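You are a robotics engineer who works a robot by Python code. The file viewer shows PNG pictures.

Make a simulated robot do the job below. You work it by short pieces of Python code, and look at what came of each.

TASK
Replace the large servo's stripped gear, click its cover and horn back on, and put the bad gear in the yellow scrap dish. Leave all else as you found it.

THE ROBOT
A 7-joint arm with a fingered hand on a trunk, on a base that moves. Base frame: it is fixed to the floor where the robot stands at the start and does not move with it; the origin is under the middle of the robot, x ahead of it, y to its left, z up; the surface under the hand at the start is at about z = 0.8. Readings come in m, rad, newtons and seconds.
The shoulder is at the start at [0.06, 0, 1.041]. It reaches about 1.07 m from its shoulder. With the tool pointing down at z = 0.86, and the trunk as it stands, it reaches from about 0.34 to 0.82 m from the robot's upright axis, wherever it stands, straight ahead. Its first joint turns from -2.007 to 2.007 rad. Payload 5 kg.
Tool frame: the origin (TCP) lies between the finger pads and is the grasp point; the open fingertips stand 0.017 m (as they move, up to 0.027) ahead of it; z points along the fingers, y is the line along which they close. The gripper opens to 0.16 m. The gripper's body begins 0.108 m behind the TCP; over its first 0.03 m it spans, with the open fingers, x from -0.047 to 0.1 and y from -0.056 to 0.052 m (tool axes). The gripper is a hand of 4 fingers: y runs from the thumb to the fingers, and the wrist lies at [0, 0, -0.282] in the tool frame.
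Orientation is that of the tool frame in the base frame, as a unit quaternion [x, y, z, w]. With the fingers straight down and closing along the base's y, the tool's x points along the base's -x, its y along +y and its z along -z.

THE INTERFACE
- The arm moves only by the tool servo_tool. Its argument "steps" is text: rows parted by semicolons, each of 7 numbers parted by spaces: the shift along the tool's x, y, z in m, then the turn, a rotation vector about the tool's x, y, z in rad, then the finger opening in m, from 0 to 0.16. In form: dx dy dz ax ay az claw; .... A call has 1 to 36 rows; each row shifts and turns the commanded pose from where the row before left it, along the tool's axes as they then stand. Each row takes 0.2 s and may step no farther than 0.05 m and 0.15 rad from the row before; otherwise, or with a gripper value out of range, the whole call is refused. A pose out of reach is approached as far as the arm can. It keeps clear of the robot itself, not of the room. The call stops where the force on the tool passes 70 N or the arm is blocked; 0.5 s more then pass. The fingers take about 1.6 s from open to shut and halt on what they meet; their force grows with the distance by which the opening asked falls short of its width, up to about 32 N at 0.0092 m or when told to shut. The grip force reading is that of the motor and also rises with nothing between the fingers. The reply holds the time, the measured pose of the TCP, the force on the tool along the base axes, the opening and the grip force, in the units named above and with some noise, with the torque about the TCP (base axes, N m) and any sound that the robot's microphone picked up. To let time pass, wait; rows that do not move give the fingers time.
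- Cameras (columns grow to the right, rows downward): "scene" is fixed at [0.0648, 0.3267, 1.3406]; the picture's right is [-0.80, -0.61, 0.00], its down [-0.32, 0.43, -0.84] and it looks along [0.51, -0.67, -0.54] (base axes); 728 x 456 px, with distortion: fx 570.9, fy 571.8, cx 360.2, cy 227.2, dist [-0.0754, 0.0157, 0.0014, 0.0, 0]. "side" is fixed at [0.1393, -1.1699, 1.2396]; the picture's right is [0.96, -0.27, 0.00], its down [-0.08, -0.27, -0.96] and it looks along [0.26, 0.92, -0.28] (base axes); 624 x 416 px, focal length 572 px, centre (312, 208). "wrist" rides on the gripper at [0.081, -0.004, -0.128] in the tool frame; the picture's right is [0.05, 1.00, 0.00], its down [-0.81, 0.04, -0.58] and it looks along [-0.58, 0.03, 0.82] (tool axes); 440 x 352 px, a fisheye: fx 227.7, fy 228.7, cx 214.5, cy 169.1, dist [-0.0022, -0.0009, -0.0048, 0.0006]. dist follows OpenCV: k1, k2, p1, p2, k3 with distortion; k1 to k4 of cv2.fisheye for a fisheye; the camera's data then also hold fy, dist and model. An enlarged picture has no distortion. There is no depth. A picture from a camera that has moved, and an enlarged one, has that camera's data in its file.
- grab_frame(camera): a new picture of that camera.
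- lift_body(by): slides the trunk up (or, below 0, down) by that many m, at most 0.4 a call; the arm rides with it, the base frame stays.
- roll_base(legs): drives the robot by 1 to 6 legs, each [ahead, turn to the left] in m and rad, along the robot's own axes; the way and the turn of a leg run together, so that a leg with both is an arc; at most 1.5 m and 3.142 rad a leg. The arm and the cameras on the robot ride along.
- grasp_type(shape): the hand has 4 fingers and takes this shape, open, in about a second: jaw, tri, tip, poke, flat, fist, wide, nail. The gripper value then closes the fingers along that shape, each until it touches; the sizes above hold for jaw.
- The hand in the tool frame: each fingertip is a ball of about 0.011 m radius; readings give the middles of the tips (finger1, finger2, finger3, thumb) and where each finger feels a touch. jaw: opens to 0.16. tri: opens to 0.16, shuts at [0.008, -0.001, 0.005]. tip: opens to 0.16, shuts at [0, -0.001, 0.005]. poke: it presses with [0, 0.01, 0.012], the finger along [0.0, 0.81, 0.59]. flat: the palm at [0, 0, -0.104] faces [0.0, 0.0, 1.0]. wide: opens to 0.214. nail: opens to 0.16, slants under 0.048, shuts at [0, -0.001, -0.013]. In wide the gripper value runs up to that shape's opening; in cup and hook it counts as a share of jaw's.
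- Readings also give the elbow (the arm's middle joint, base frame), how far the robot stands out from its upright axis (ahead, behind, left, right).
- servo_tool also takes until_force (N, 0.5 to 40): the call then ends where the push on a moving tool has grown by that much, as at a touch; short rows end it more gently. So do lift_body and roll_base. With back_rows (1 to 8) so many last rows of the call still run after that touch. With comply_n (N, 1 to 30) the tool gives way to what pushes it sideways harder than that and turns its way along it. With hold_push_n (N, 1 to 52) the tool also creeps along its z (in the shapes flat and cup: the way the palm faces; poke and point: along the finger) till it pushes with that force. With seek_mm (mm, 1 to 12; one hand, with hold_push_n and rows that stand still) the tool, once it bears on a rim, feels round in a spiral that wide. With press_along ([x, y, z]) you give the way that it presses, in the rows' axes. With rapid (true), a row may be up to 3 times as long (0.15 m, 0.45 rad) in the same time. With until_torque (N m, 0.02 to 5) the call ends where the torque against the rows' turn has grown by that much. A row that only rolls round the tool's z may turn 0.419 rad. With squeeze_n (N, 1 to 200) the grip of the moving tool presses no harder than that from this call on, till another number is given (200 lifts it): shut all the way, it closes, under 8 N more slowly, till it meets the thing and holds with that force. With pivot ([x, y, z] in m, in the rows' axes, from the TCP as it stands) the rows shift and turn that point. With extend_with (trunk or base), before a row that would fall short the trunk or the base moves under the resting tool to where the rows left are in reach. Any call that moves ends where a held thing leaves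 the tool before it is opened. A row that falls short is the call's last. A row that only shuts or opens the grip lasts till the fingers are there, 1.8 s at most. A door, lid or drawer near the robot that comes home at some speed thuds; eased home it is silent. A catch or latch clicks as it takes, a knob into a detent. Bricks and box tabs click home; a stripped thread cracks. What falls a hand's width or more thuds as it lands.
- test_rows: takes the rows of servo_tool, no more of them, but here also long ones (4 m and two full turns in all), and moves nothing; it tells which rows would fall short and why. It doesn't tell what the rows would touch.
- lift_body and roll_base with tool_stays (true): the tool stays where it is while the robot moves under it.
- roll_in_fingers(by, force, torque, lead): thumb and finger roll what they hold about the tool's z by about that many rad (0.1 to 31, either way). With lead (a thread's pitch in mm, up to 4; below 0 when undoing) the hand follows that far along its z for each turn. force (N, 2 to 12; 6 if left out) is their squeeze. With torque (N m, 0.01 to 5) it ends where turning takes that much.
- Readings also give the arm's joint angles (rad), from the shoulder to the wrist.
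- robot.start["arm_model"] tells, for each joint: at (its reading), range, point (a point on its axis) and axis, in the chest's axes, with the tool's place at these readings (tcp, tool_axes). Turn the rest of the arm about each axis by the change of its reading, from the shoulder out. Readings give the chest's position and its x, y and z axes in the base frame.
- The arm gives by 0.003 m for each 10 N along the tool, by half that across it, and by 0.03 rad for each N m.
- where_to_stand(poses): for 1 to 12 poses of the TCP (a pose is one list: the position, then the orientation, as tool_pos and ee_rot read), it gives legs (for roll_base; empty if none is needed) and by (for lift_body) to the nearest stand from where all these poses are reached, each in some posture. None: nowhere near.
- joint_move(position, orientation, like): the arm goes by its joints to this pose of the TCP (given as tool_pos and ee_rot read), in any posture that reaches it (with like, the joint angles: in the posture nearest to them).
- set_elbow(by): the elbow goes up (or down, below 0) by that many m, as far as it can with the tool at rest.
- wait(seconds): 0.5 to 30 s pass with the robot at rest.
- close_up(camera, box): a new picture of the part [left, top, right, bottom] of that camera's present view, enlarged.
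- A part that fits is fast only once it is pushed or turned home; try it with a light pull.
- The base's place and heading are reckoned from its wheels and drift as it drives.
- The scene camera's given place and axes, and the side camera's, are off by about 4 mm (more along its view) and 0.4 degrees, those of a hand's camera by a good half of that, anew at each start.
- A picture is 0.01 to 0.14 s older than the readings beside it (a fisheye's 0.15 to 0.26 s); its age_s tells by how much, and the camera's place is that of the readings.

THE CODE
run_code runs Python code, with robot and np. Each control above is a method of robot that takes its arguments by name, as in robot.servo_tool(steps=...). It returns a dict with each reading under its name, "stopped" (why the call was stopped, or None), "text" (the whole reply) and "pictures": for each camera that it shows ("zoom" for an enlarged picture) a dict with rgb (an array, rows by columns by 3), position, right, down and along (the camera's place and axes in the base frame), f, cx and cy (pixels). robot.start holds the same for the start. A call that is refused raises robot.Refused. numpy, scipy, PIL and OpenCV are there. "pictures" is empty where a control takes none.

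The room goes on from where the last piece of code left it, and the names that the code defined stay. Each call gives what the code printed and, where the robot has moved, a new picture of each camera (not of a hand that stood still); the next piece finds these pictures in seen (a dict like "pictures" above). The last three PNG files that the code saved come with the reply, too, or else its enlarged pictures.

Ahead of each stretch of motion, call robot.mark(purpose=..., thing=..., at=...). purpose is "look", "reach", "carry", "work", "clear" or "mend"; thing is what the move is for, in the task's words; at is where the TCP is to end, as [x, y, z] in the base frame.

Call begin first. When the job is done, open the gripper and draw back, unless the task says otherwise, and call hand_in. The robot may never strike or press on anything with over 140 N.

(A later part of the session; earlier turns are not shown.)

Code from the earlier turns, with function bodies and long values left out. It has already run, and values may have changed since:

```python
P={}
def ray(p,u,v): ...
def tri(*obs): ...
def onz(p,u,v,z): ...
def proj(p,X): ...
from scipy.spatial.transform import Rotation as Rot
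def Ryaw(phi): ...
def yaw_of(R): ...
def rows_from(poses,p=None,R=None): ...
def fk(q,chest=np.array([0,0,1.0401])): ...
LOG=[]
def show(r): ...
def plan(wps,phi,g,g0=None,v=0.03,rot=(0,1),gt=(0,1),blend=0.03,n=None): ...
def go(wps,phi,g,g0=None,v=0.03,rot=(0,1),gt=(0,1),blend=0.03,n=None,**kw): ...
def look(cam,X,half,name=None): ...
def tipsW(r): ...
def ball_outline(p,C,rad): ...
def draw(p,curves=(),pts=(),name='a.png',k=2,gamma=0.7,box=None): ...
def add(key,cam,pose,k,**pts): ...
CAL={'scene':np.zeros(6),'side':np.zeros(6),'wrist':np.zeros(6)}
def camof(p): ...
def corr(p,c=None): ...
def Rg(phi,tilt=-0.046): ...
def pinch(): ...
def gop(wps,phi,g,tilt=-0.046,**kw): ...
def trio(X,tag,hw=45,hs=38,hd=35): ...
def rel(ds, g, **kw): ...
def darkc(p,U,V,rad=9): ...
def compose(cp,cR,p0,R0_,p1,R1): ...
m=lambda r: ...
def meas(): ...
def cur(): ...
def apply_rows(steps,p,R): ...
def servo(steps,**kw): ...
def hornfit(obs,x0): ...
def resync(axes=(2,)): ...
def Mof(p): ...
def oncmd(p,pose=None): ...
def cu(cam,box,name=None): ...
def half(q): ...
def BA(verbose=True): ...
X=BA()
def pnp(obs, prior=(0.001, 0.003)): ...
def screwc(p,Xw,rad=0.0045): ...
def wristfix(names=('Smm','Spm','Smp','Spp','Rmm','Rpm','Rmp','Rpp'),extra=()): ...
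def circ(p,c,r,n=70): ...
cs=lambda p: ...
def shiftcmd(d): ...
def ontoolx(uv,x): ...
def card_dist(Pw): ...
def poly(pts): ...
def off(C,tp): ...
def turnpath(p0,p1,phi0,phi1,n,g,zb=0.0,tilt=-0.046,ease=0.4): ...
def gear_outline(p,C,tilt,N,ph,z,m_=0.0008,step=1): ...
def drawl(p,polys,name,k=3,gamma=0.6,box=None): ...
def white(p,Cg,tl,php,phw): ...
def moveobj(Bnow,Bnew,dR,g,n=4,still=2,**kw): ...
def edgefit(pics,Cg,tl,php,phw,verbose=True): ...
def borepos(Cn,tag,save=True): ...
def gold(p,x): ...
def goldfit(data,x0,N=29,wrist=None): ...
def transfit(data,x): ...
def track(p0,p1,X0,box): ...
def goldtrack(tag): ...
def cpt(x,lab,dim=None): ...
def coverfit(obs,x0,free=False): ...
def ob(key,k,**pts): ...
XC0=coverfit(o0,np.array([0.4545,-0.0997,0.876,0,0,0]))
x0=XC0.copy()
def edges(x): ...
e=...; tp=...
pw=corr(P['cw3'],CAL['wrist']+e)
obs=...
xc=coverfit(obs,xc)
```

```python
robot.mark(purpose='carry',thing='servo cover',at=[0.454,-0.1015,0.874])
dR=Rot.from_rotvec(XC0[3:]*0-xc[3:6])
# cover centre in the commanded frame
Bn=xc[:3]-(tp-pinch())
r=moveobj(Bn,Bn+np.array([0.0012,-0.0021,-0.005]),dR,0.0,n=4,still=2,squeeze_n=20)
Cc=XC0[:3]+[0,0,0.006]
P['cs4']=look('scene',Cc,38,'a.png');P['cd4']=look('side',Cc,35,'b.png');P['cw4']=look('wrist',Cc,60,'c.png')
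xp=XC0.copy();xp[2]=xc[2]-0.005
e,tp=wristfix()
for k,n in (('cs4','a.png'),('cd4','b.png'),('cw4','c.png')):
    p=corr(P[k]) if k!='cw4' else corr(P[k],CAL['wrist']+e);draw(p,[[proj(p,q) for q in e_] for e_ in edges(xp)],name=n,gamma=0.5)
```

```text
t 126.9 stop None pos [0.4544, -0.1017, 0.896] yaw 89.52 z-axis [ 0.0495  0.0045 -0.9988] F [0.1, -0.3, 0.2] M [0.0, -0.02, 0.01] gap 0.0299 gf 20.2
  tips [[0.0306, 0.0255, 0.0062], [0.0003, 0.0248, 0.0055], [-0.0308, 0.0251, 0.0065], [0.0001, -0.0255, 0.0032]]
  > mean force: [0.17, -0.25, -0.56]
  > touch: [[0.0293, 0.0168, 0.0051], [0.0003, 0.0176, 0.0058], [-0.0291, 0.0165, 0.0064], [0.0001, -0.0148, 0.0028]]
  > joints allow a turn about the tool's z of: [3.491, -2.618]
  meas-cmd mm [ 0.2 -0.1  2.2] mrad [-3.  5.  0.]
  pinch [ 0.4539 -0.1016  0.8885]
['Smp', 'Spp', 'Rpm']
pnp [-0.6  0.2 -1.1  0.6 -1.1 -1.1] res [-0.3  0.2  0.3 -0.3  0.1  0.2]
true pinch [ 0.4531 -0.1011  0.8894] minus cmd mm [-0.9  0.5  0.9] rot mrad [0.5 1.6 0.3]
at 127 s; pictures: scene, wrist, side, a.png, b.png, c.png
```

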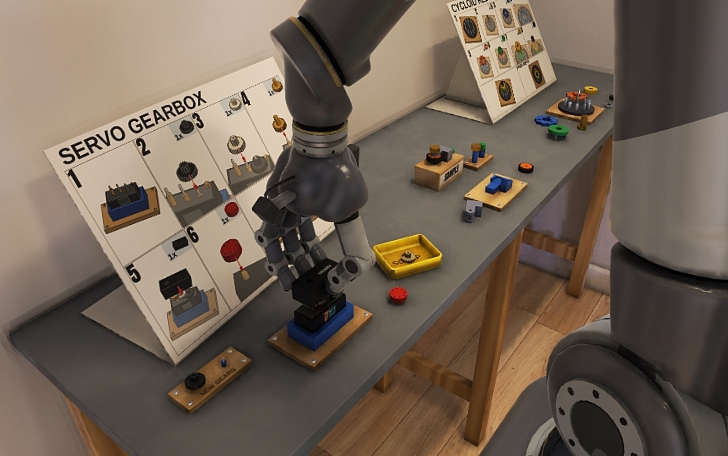

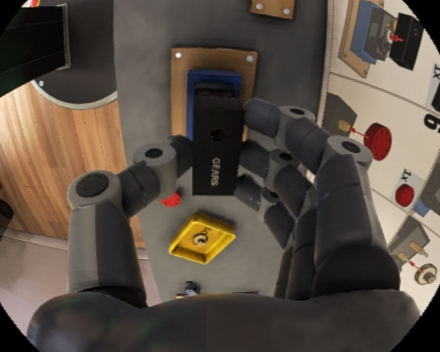

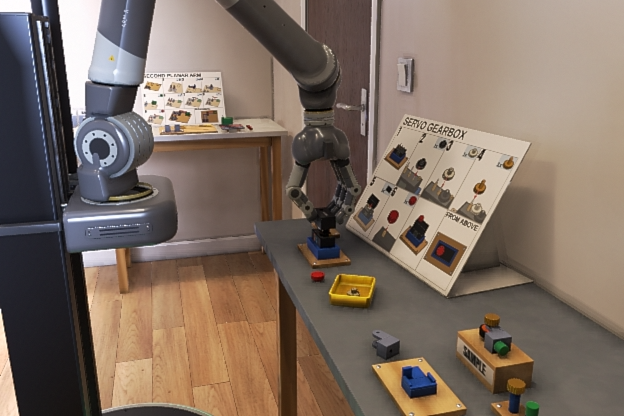

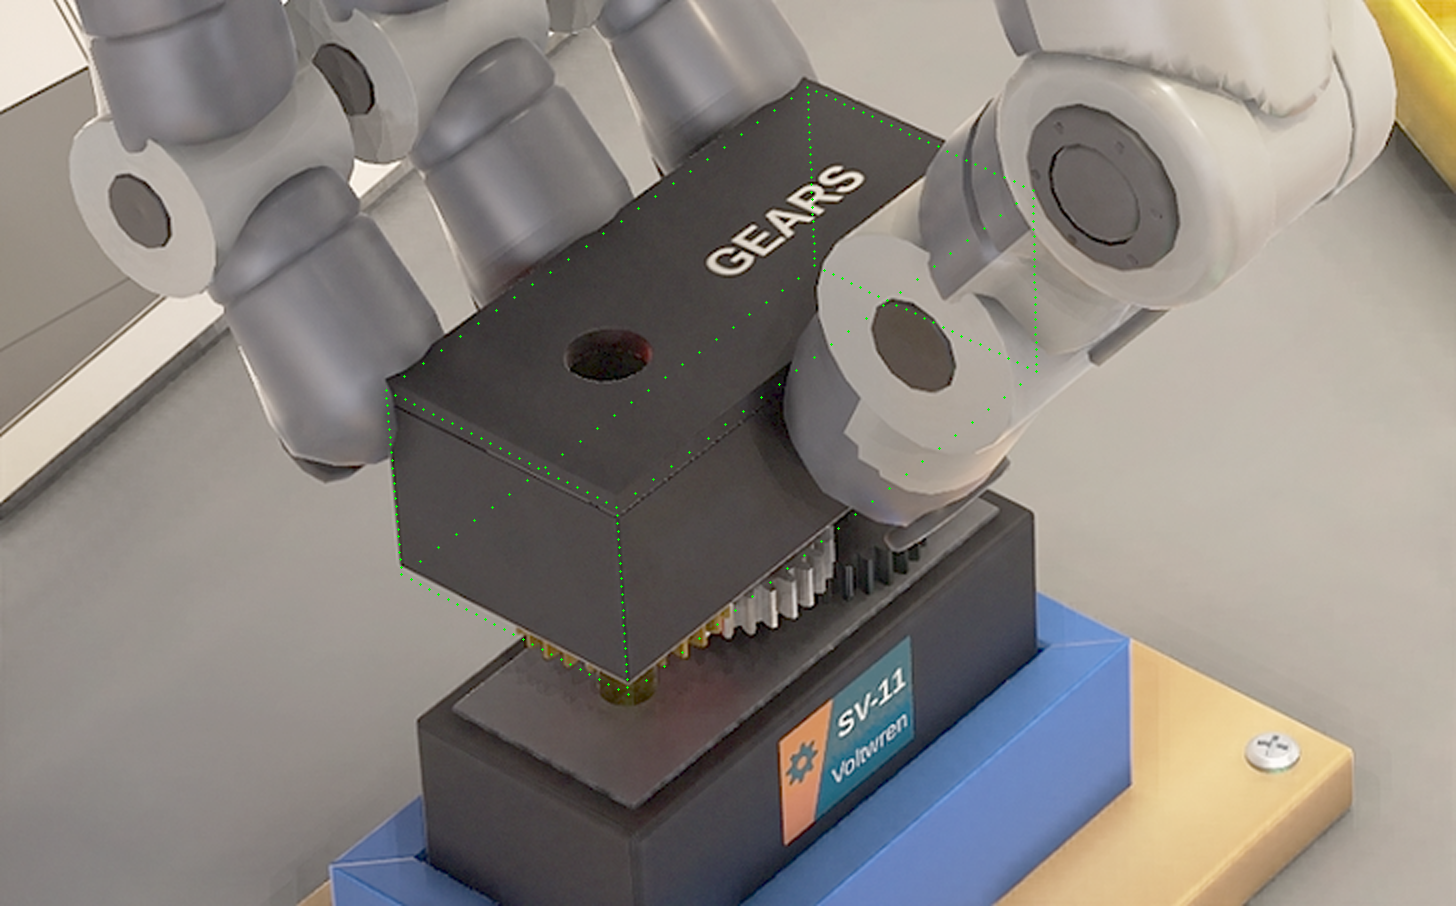

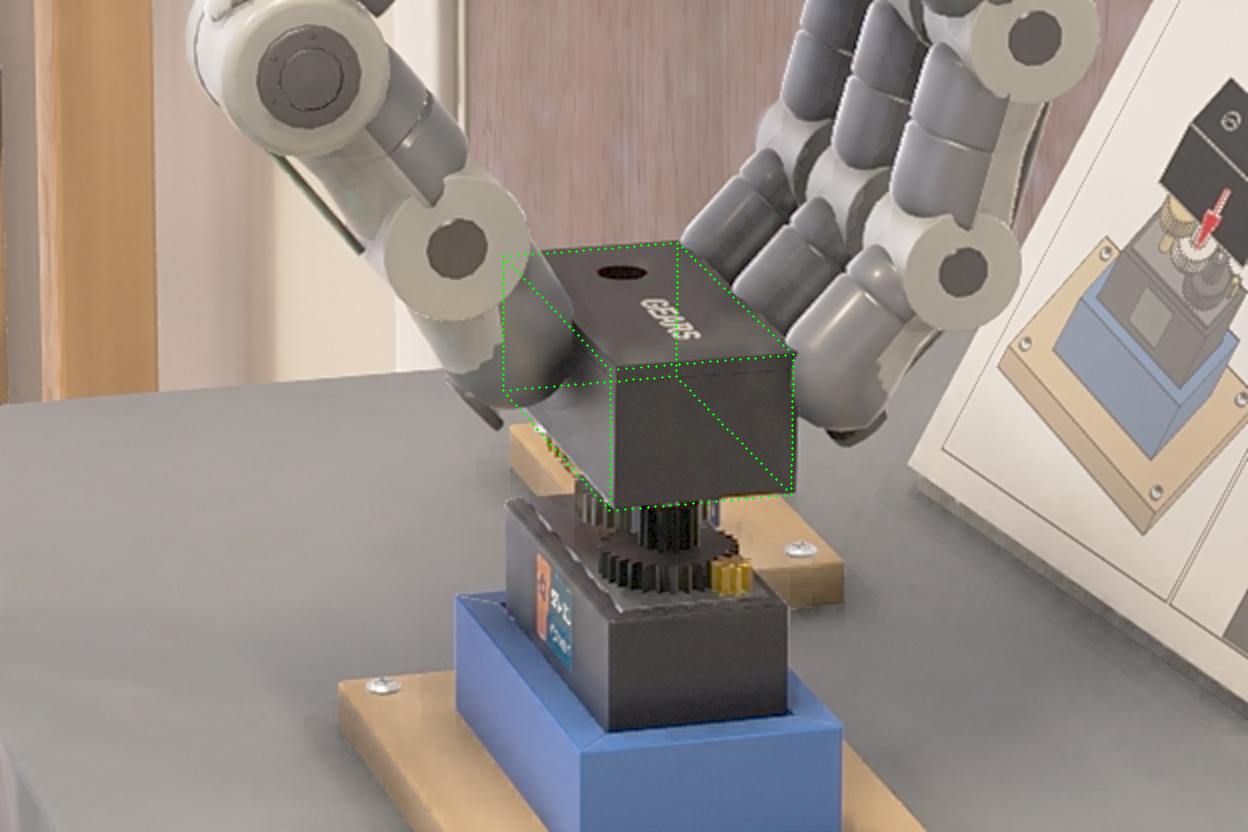

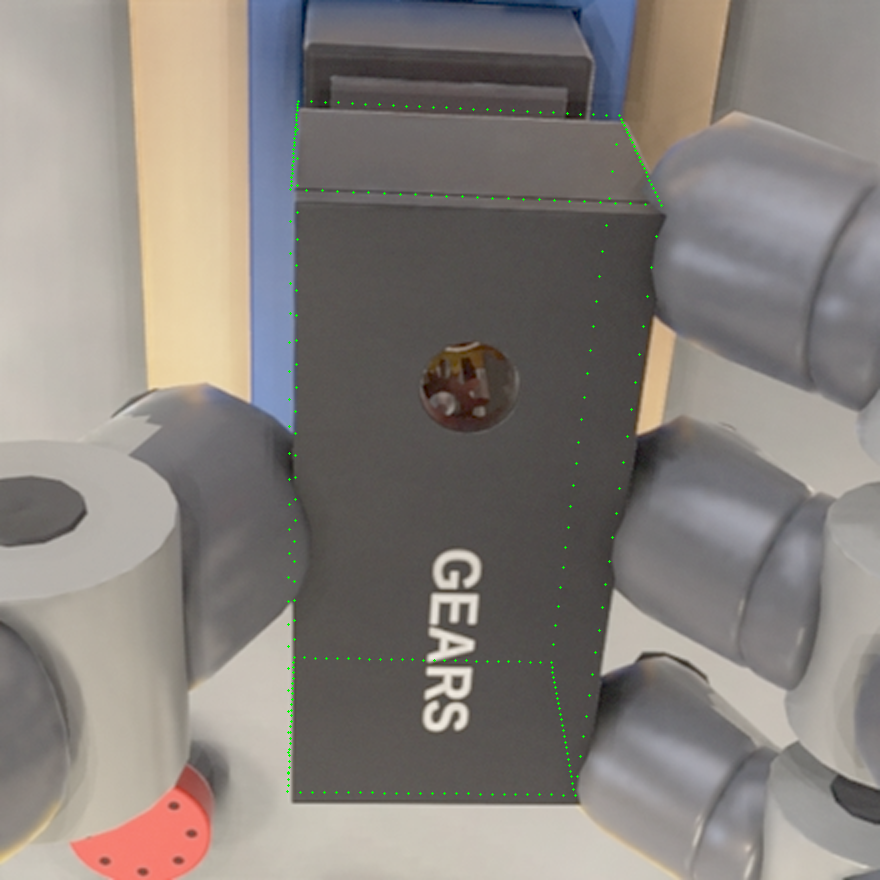

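```python
pw=corr(P['cw4'],CAL['wrist']+e)
obs=ob('cs4',2,pp=(389,381),pm=(805,78),mp=(616,496),ppb=(401,564),mpb=(628,682))+ob('cd4',2,mm=(617,368),pm=(797,353),mmb=(615,506),pmb=(795,493),pp=(682,240))+ob(pw,2,mp=(295,204),pp=(664,213),mm=(292,802),mpb=(299,109),ppb=(625,122))
xc=coverfit(obs,xc)
for p,l,uv in obs: print(l,(proj(p,cpt(xc,l))-uv).round(1))
print((xc-XC0).round(4))
print(tri((corr(P['cs4']),*half((608,355))),(corr(P['cd4']),*half((622,272))),(pw,*half((469,387)))))
```

```text
[ 0.455  -0.1003  0.8963  0.0067  0.006   0.0038] 0.69
pp [-1.4 -0.7]
pm [0.2 0.2]
mp [ 0.7 -0.4]
ppb [0.4 0.7]
mpb [0.5 0.6]
mm [-0.7 -0.5]
pm [ 0.6 -0.3]
mmb [-0.5  0.8]
pmb [ 0.2 -0.4]
pp [-0.9 -0.4]
mp [-0.1 -1.3]
pp [0.9 0.7]
mm [ 1. -1.]
mpb [0.7 0.4]
ppb [-1.   0.3]
[ 0.0006 -0.0007  0.0204  0.0045  0.0044  0.0045]
(array([ 0.455 , -0.0832,  0.8965]), [0.0, 0.1, 0.1])
at 127 s; pictures: none, as the robot has not moved
```

```python
robot.mark(purpose='carry',thing='servo cover',at=[0.454,-0.1013,0.873])
p,R=cur();Bn=xc[:3]-(tp-pinch());loc=R.inv().apply(Bn-p)
dR=Rot.from_rotvec(-0.7*(xc[3:6]-XC0[3:6]))
out=[]
zs=np.cumsum([0.002,0.003,0.003,0.003,0.003,0.002,0.002,0.0015,0.001])
for i,z in enumerate(zs):
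    s=min(1,(i+1)/2)
    Rk=Rot.from_rotvec(dR.as_rotvec()*s)*R;b=Bn+np.array([-0.0003*s,0.0004*s,-z])
    out.append((b-Rk.apply(loc),Rk,0.0))
r=servo(rows_from(out+[out[-1]]*2),until_force=5,squeeze_n=20);print(pinch())
P['cs5']=look('scene',XC0[:3],38,'a.png');P['cd5']=look('side',XC0[:3],30,'b.png');P['cw5']=look('wrist',XC0[:3],60,'c.png')
for k,n in (('cs5','a.png'),('cd5','b.png')):
    p=corr(P[k]);draw(p,[[proj(p,q) for q in e_] for e_ in edges(XC0)],name=n,gamma=0.5)
```

```text
t 128.6 stop stopped in row 6: the force on the tool changed by as much as was asked; the commanded pose now lies on the row's line, as far along as the tool got pos [0.4552, -0.1012, 0.8858] yaw 89.84 z-axis [ 0.0565  0.0029 -0.9984] F [-0.8, -0.3, 1.6] M [0.04, 0.0, 0.01] gap 0.0299 gf 20.0
  tips [[0.0299, 0.0251, 0.0059], [0.0003, 0.0248, 0.0055], [-0.0308, 0.0251, 0.0065], [0.0001, -0.0255, 0.0032]]
  > touch: [[0.03, 0.0175, 0.0054], [-0.0002, 0.0168, 0.0059], [-0.0307, 0.0172, 0.006], [0.0002, -0.0134, 0.0032]]
  > joints allow a turn about the tool's z of: [3.491, -2.618]
  > stopped in row 6: the force on the tool changed by as much as was asked; the commanded pose now lies on the row's line, as far along as the tool got
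  !! command pose needs resync
  meas-cmd mm [ 1.3  0.  12.5] mrad [-1.  1. -2.]
[ 0.45366521 -0.10118845  0.86794038]
at 129 s; pictures: scene, wrist, side, c.png, a.png, b.png
```

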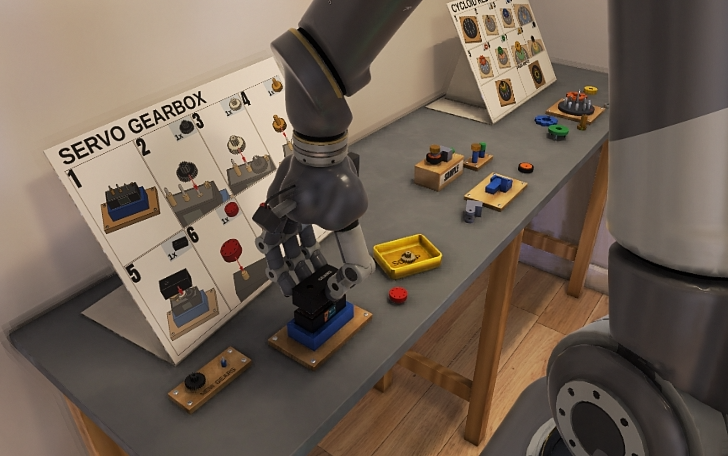

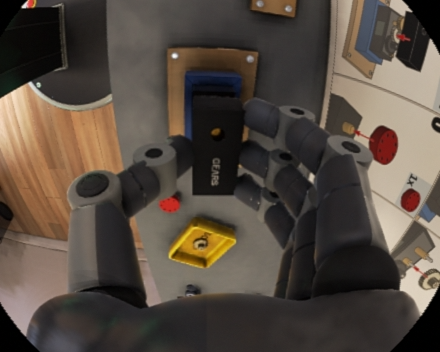

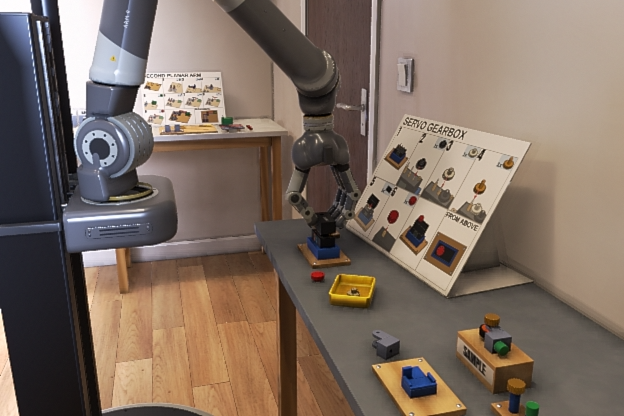

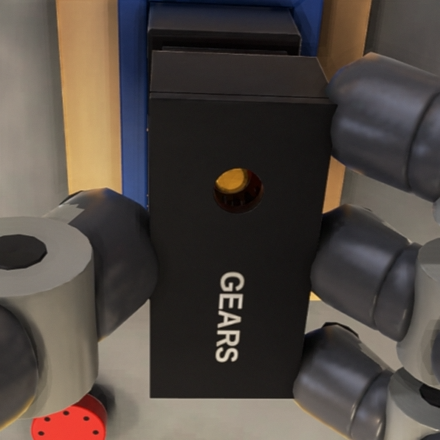

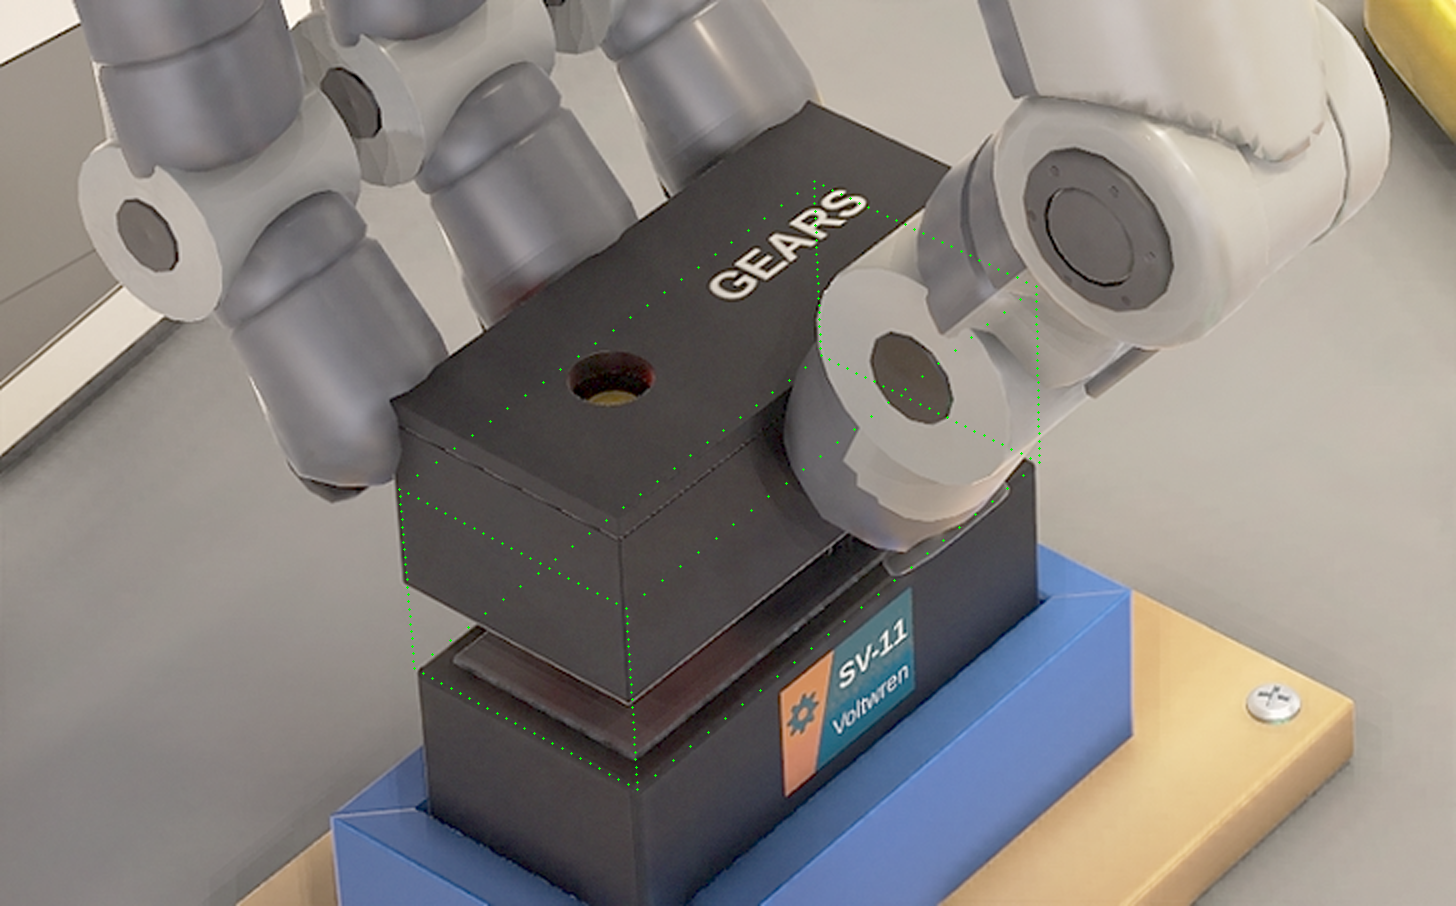

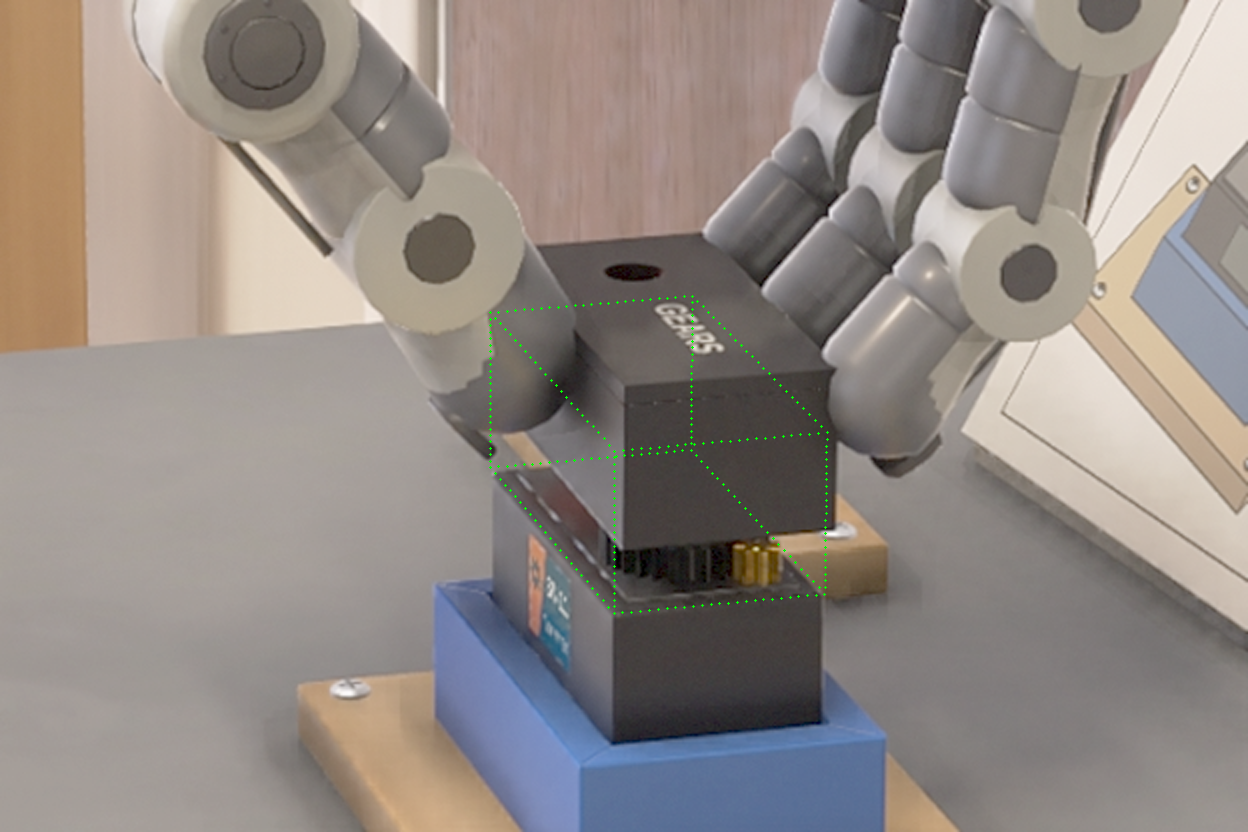

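```python
resync()
shiftcmd([0,0,-0.002])
P['cw5']=look('wrist',XC0[:3],60,'c.png')
e,tp=wristfix()
pw=corr(P['cw5'],CAL['wrist']+e)
obs=ob('cs5',2,pp=(391,399),pm=(808,101),mp=(620,516),ppb=(404,581),mpb=(631,704))+ob('cd5',2,mm=(626,386),pm=(834,369),mmb=(623,549),pmb=(834,529),pp=(703,234))
xc=coverfit(obs,xc)
for p,l,uv in obs: print(l,(proj(p,cpt(xc,l))-uv).round(1))
print((xc-XC0).round(4))
print(tri((corr(P['cs5']),*half((611,378))),(corr(P['cd5']),*half((633,272)))))
p=look('wrist',[0.4545,-0.0825,0.884],30,'a.png');P['cw5h']=p
pp=corr(p,CAL['wrist']+e)
a=np.linspace(0,2*np.pi,40)
draw(pp,[[proj(pp,np.array([0.4545+0.003*np.cos(t),-0.0825+0.003*np.sin(t),0.8834])) for t in a]],name='a.png',gamma=0.5)
draw(pw,[[proj(pw,q) for q in e_] for e_ in edges(xc)],name='c.png',gamma=0.5)
```

```text
resync pinch [ 0.4537 -0.1012  0.8805]
['Smp', 'Spp', 'Rpm']
pnp [ 0.7  0.2  0.3 -1.2 -1.7  3.7] res [-0.3  0.   0.3 -0.4  0.1  0.4]
true pinch [ 0.4542 -0.1017  0.8785] minus cmd mm [ 0.5 -0.5 -0. ] rot mrad [-0.9 -0.8 -4.1]
[ 0.4556 -0.1009  0.8862  0.0127  0.0038 -0.0013] 0.75
pp [0.2 0.2]
pm [ 0.6 -0.1]
mp [-0.2  0.5]
ppb [0.7 0.9]
mpb [-0.7 -0.8]
mm [-0.5 -0. ]
pm [ 1.9 -0.3]
mmb [ 0.1 -0. ]
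pmb [0.3 0.7]
pp [-0.2 -1.9]
[ 0.0012 -0.0012  0.0104  0.0106  0.0023 -0.0006]
(array([ 0.4558, -0.0837,  0.8863]), [0.1, 0.1])
at 129 s; pictures: a.png, c.png
```

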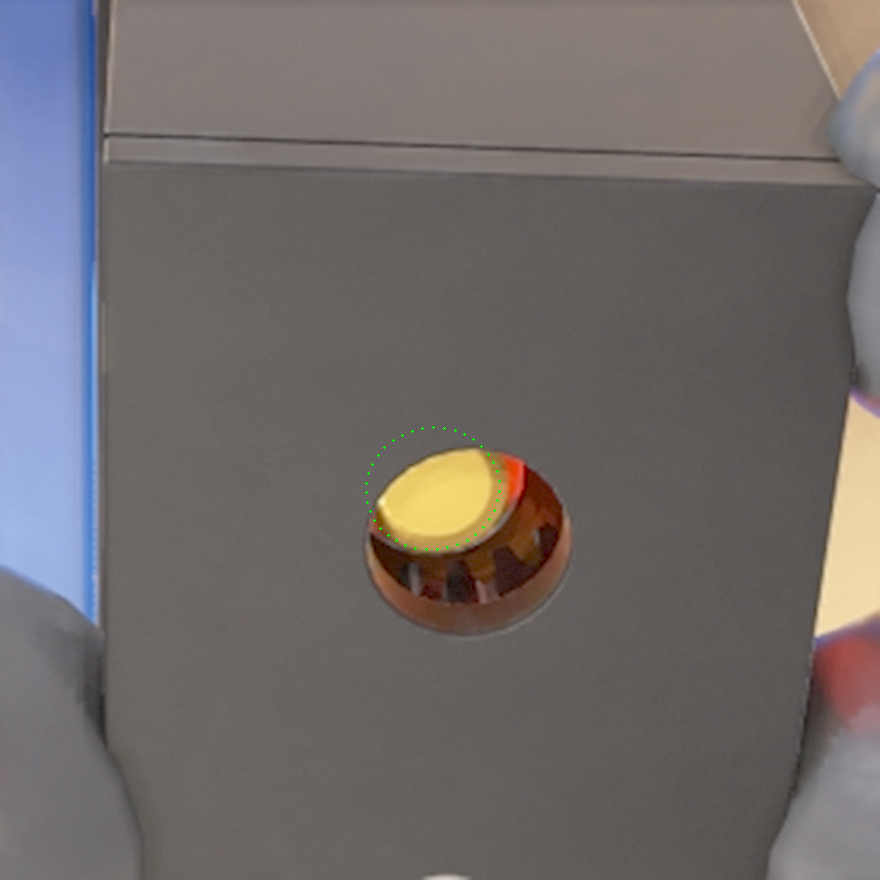

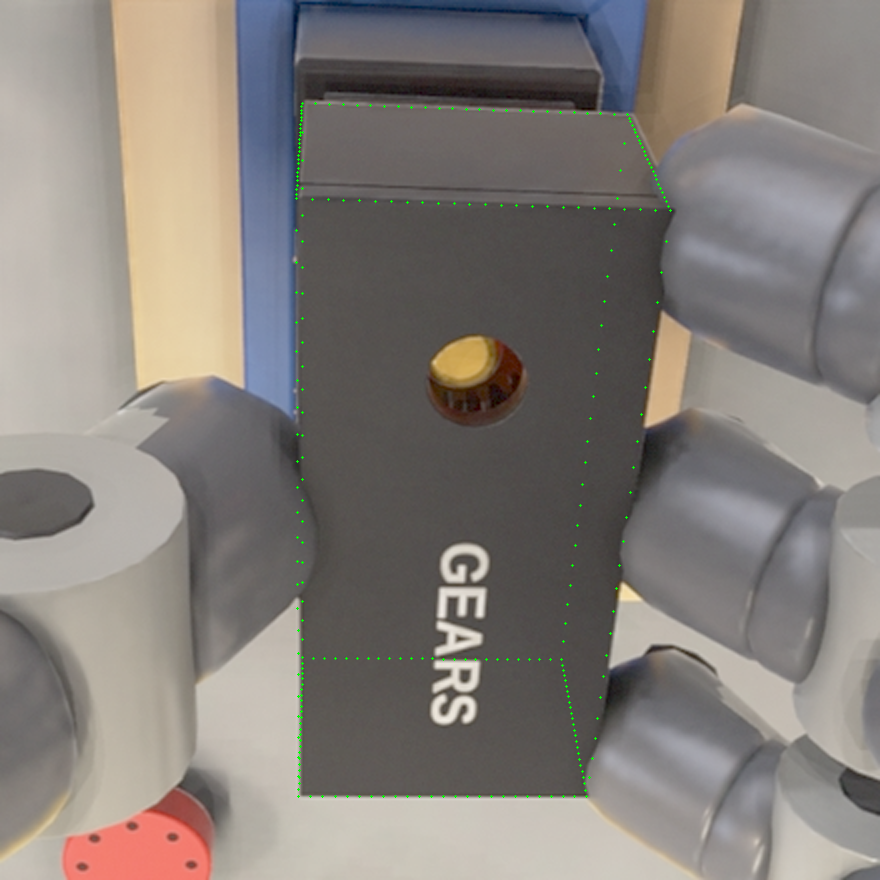

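```python
robot.mark(purpose='carry',thing='servo cover',at=[0.453,-0.1002,0.873])
p,R=cur();Bn=np.array([0.4558,-0.0837,0.8863])-(tp-pinch());loc=R.inv().apply(Bn-p)
dR=Rot.from_rotvec([-0.006,-0.001,0])
out=[]
zs=np.cumsum([0,0.0002,0.0008,0.0015,0.002,0.002,0.002,0.0015,0.001,0.001])
for i,z in enumerate(zs):
    s=min(1,(i+1)/2)
    Rk=Rot.from_rotvec(dR.as_rotvec()*s)*R;b=Bn+np.array([-0.001*s,0.001*s,-z])
    out.append((b-Rk.apply(loc),Rk,0.0))
r=servo(rows_from(out+[out[-1]]*2),until_force=6,squeeze_n=20);print(pinch())
P['cs6']=look('scene',XC0[:3],38,'a.png');P['cd6']=look('side',XC0[:3],30,'b.png');P['cw6']=look('wrist',XC0[:3],60,'c.png')
for k,n in (('cs6','a.png'),('cd6','b.png')):
    p=corr(P[k]);draw(p,[[proj(p,q) for q in e_] for e_ in edges(XC0)],name=n,gamma=0.5)
```

```text
t 131.2 stop None pos [0.4535, -0.1, 0.8753] yaw 89.83 z-axis [ 0.0565 -0.0027 -0.9984] F [0.3, 1.0, 4.4] M [-0.02, -0.03, -0.01] gap 0.0299 gf 20.0
  tips [[0.0299, 0.0251, 0.0059], [0.0003, 0.0248, 0.0055], [-0.0308, 0.0251, 0.0065], [0.0001, -0.0255, 0.0032]]
  > mean force: [0.52, 1.02, 3.41]
  > touch: [[0.03, 0.0177, 0.0049], [0.0002, 0.0167, 0.006], [-0.0301, 0.017, 0.0056], [0.0003, -0.0159, 0.0033]]
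  > joints allow a turn about the tool's z of: [3.491, -2.618]
  > heard: snap
  meas-cmd mm [0.7 0.2 3.4] mrad [-0.  2. -2.]
[ 0.45265691 -0.1002271   0.8665636 ]
at 131 s; pictures: scene, wrist, side, c.png, a.png, b.png
```

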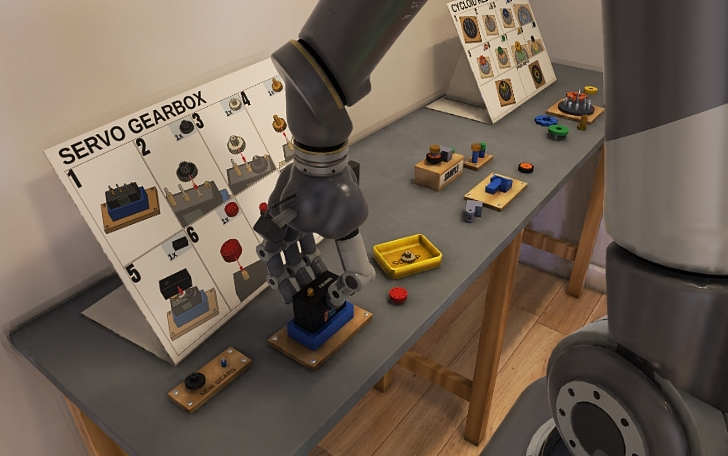

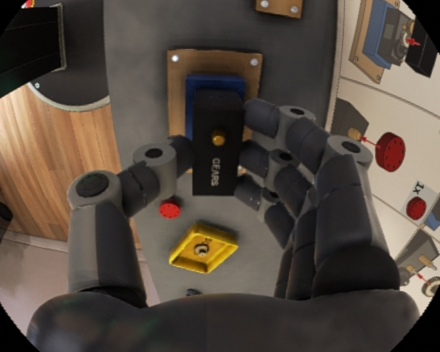

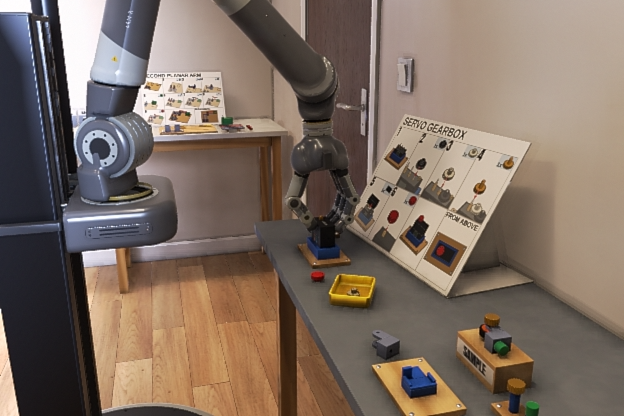

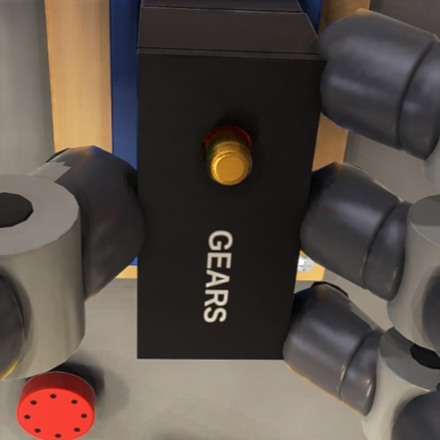

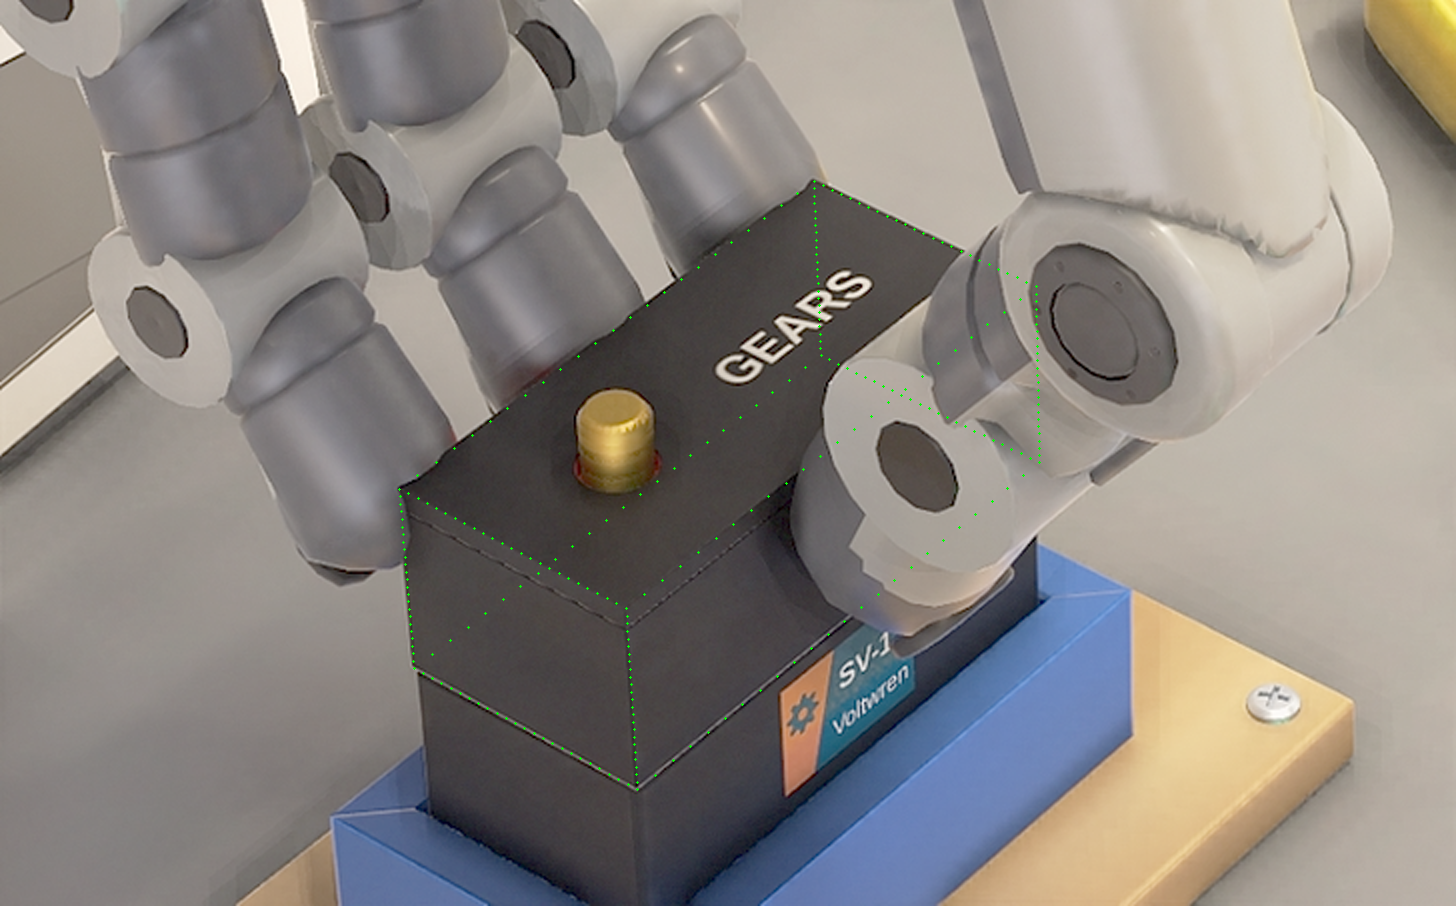

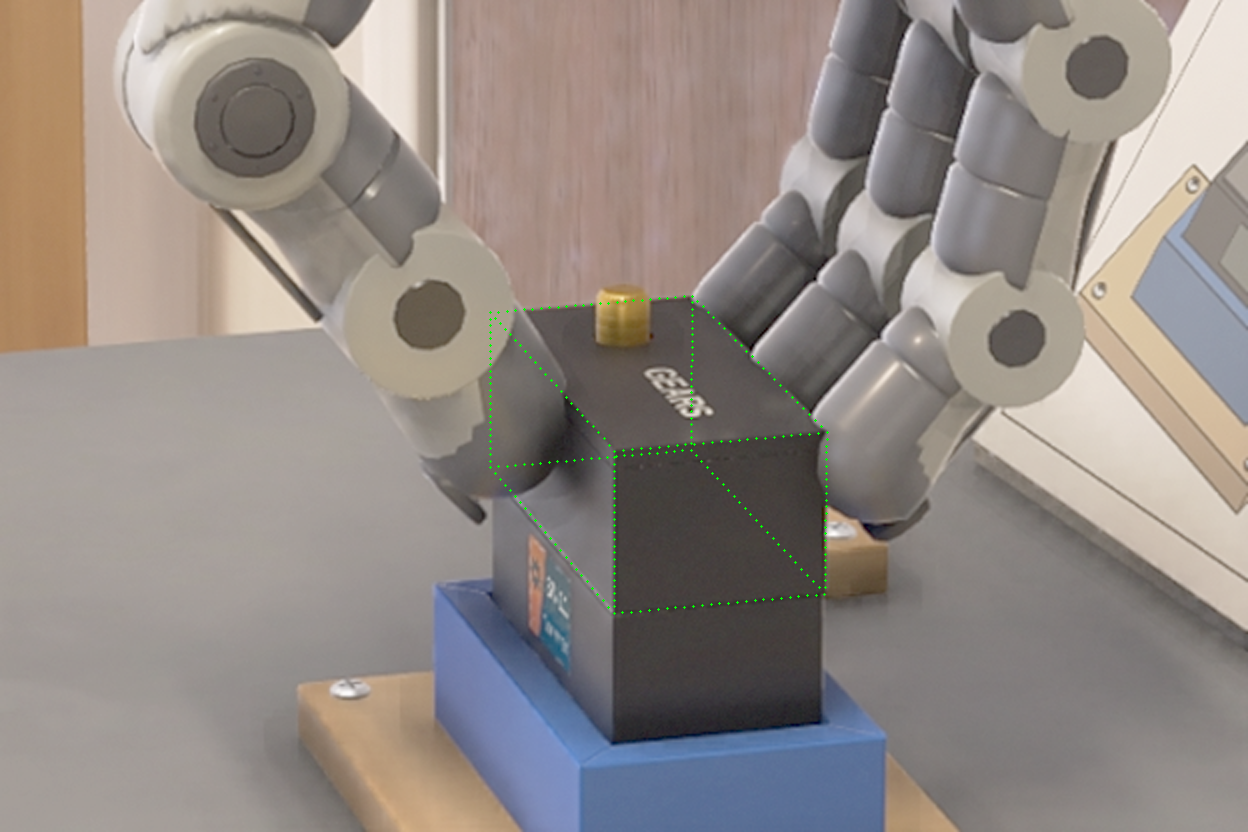

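```python
robot.mark(purpose='work',thing='servo cover',at=[0.453,-0.1002,0.873])
Z=np.zeros(3);dz=lambda z:np.array([0,0,z])
r=rel([dz(-0.001),dz(-0.001),Z,Z],0.0,squeeze_n=20)
r=rel([dz(0.0015),dz(0.0015),dz(0.001),Z,Z,Z],0.0,squeeze_n=20)
P['cs7']=look('scene',XC0[:3],38,'a.png');P['cd7']=look('side',XC0[:3],30,'b.png')
for k,n in (('cs7','a.png'),('cd7','b.png')):
    p=corr(P[k]);draw(p,[[proj(p,q) for q in e_] for e_ in edges(XC0)],name=n,gamma=0.5)
```

```text
t 132.1 stop None pos [0.4535, -0.1, 0.875] yaw 89.76 z-axis [ 0.058   0.0015 -0.9983] F [0.0, 0.7, 8.3] M [0.0, 0.01, 0.02] gap 0.03 gf 20.3
  tips [[0.0299, 0.0251, 0.0059], [0.0003, 0.0248, 0.0055], [-0.0308, 0.0251, 0.0065], [0.0001, -0.0255, 0.0032]]
  > mean force: [-0.69, 0.62, 7.15]
  > touch: [[0.0307, 0.0165, 0.0051], [-0.0005, 0.0163, 0.0056], [-0.0296, 0.017, 0.0056], [0.0001, -0.0146, 0.0032]]
  > joints allow a turn about the tool's z of: [3.491, -2.618]
  meas-cmd mm [0.7 0.2 5.1] mrad [ 4.  0. -1.]
  pinch [ 0.4527 -0.1002  0.8646]
t 133.4 stop None pos [0.4535, -0.1, 0.8753] yaw 89.92 z-axis [ 0.058   0.0015 -0.9983] F [1.2, -0.3, 0.1] M [0.02, 0.05, 0.02] gap 0.0299 gf 19.8
  tips [[0.0299, 0.0251, 0.0059], [0.0003, 0.0248, 0.0055], [-0.0308, 0.0251, 0.0065], [0.0001, -0.0255, 0.0032]]
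  > mean force: [0.25, -0.16, 0.5]
  > touch: [[0.0294, 0.0168, 0.0058], [-0.0005, 0.0165, 0.006], [-0.0308, 0.0176, 0.0059], [-0.0002, -0.0147, 0.0031]]
  > joints allow a turn about the tool's z of: [3.491, -2.618]
  meas-cmd mm [0.6 0.2 1.4] mrad [ 4.  0. -4.]
  pinch [ 0.4527 -0.1002  0.8686]
at 133 s; pictures: scene, wrist, side, a.png, b.png
```

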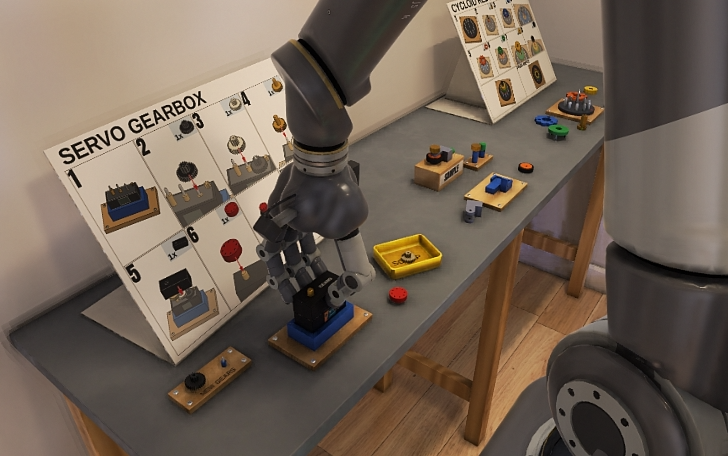

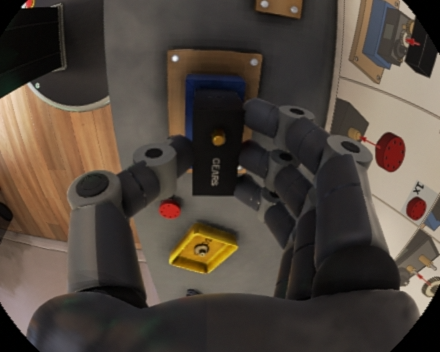

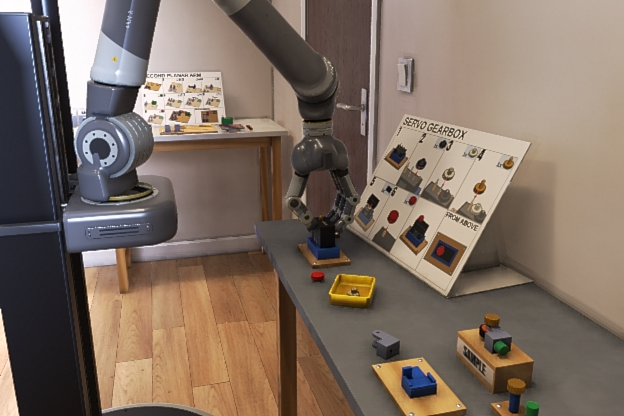

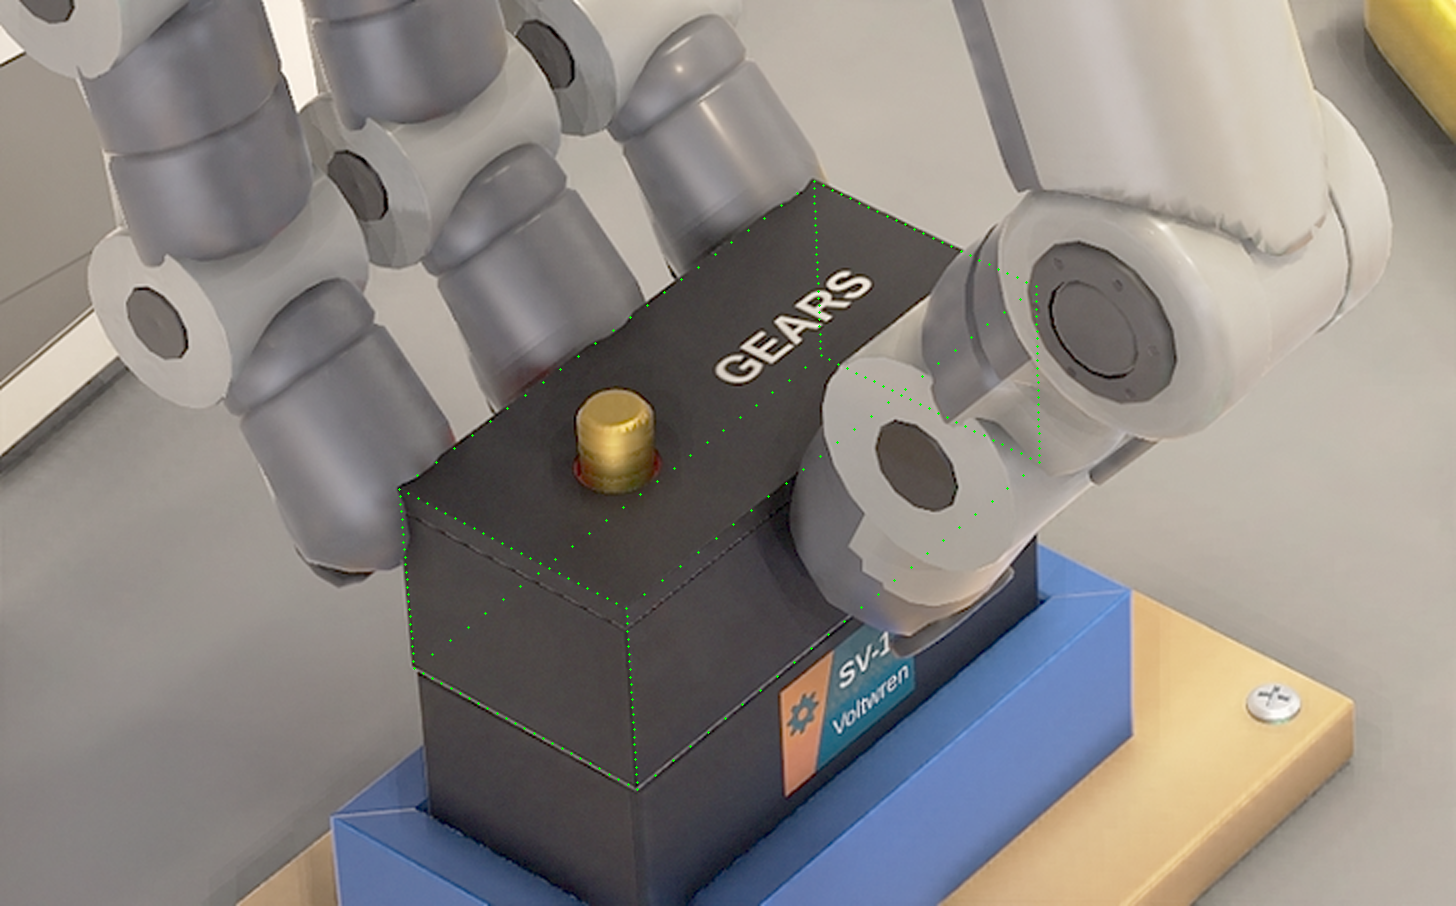

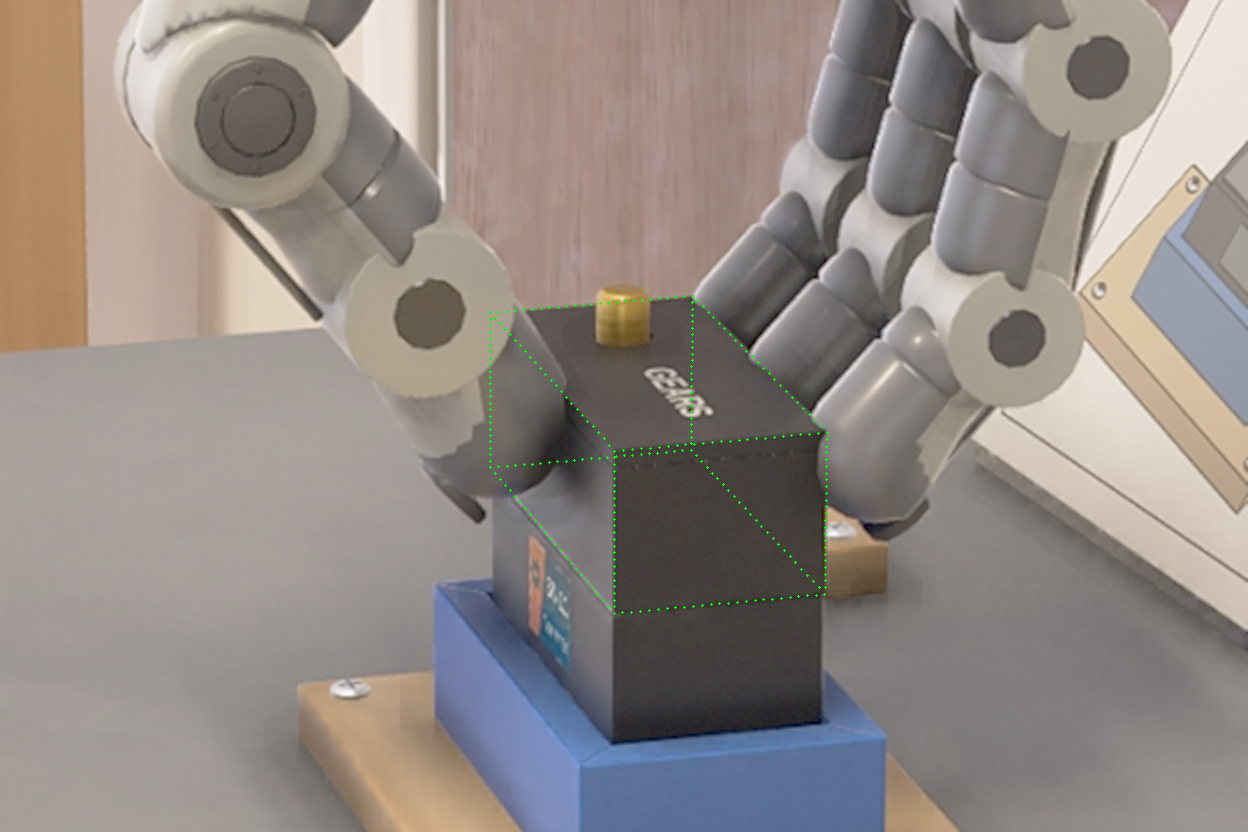

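```python
r=rel([dz(0.001),dz(0.0009),Z,Z,Z],0.0,squeeze_n=20)
P['cs8']=look('scene',XC0[:3],38,'a.png')
p=corr(P['cs8']);draw(p,[[proj(p,q) for q in e_] for e_ in edges(XC0)],name='a.png',gamma=0.5)
for i,l in enumerate(LOG):
    if 'heard' in l['text']: print(i,l['time'],[x for x in l['text'].split('\n') if 'heard' in x],l['ft_force'])
```

```text
t 134.6 stop None pos [0.4544, -0.101, 0.8791] yaw 89.92 z-axis [ 0.058   0.0015 -0.9983] F [1.2, 0.1, 0.3] M [0.02, -0.01, -0.02] gap 0.0298 gf 19.9
  tips [[0.0299, 0.0251, 0.0059], [0.0003, 0.0248, 0.0055], [-0.0308, 0.0251, 0.0065], [0.0001, -0.0255, 0.0032]]
  > mean force: [0.55, 0.32, -0.52]
  > touch: [[0.0297, 0.0165, 0.006], [0.0004, 0.0168, 0.0059], [-0.0301, 0.0172, 0.0058], [0.0003, -0.0155, 0.003]]
  > joints allow a turn about the tool's z of: [3.491, -2.618]
  > heard: pop
  meas-cmd mm [ 1.5 -0.8  3.3] mrad [ 4.  0. -4.]
  pinch [ 0.4527 -0.1002  0.8705]
4 10.8 ['heard: pop'] [-1.1, 0.0, 0.2]
11 26.8 ['heard: pop'] [0.2, 0.5, 0.4]
64 131.2 ['heard: snap'] [0.3, 1.0, 4.4]
67 134.6 ['heard: pop'] [1.2, 0.1, 0.3]
at 135 s; pictures: scene, wrist, side, a.png
```

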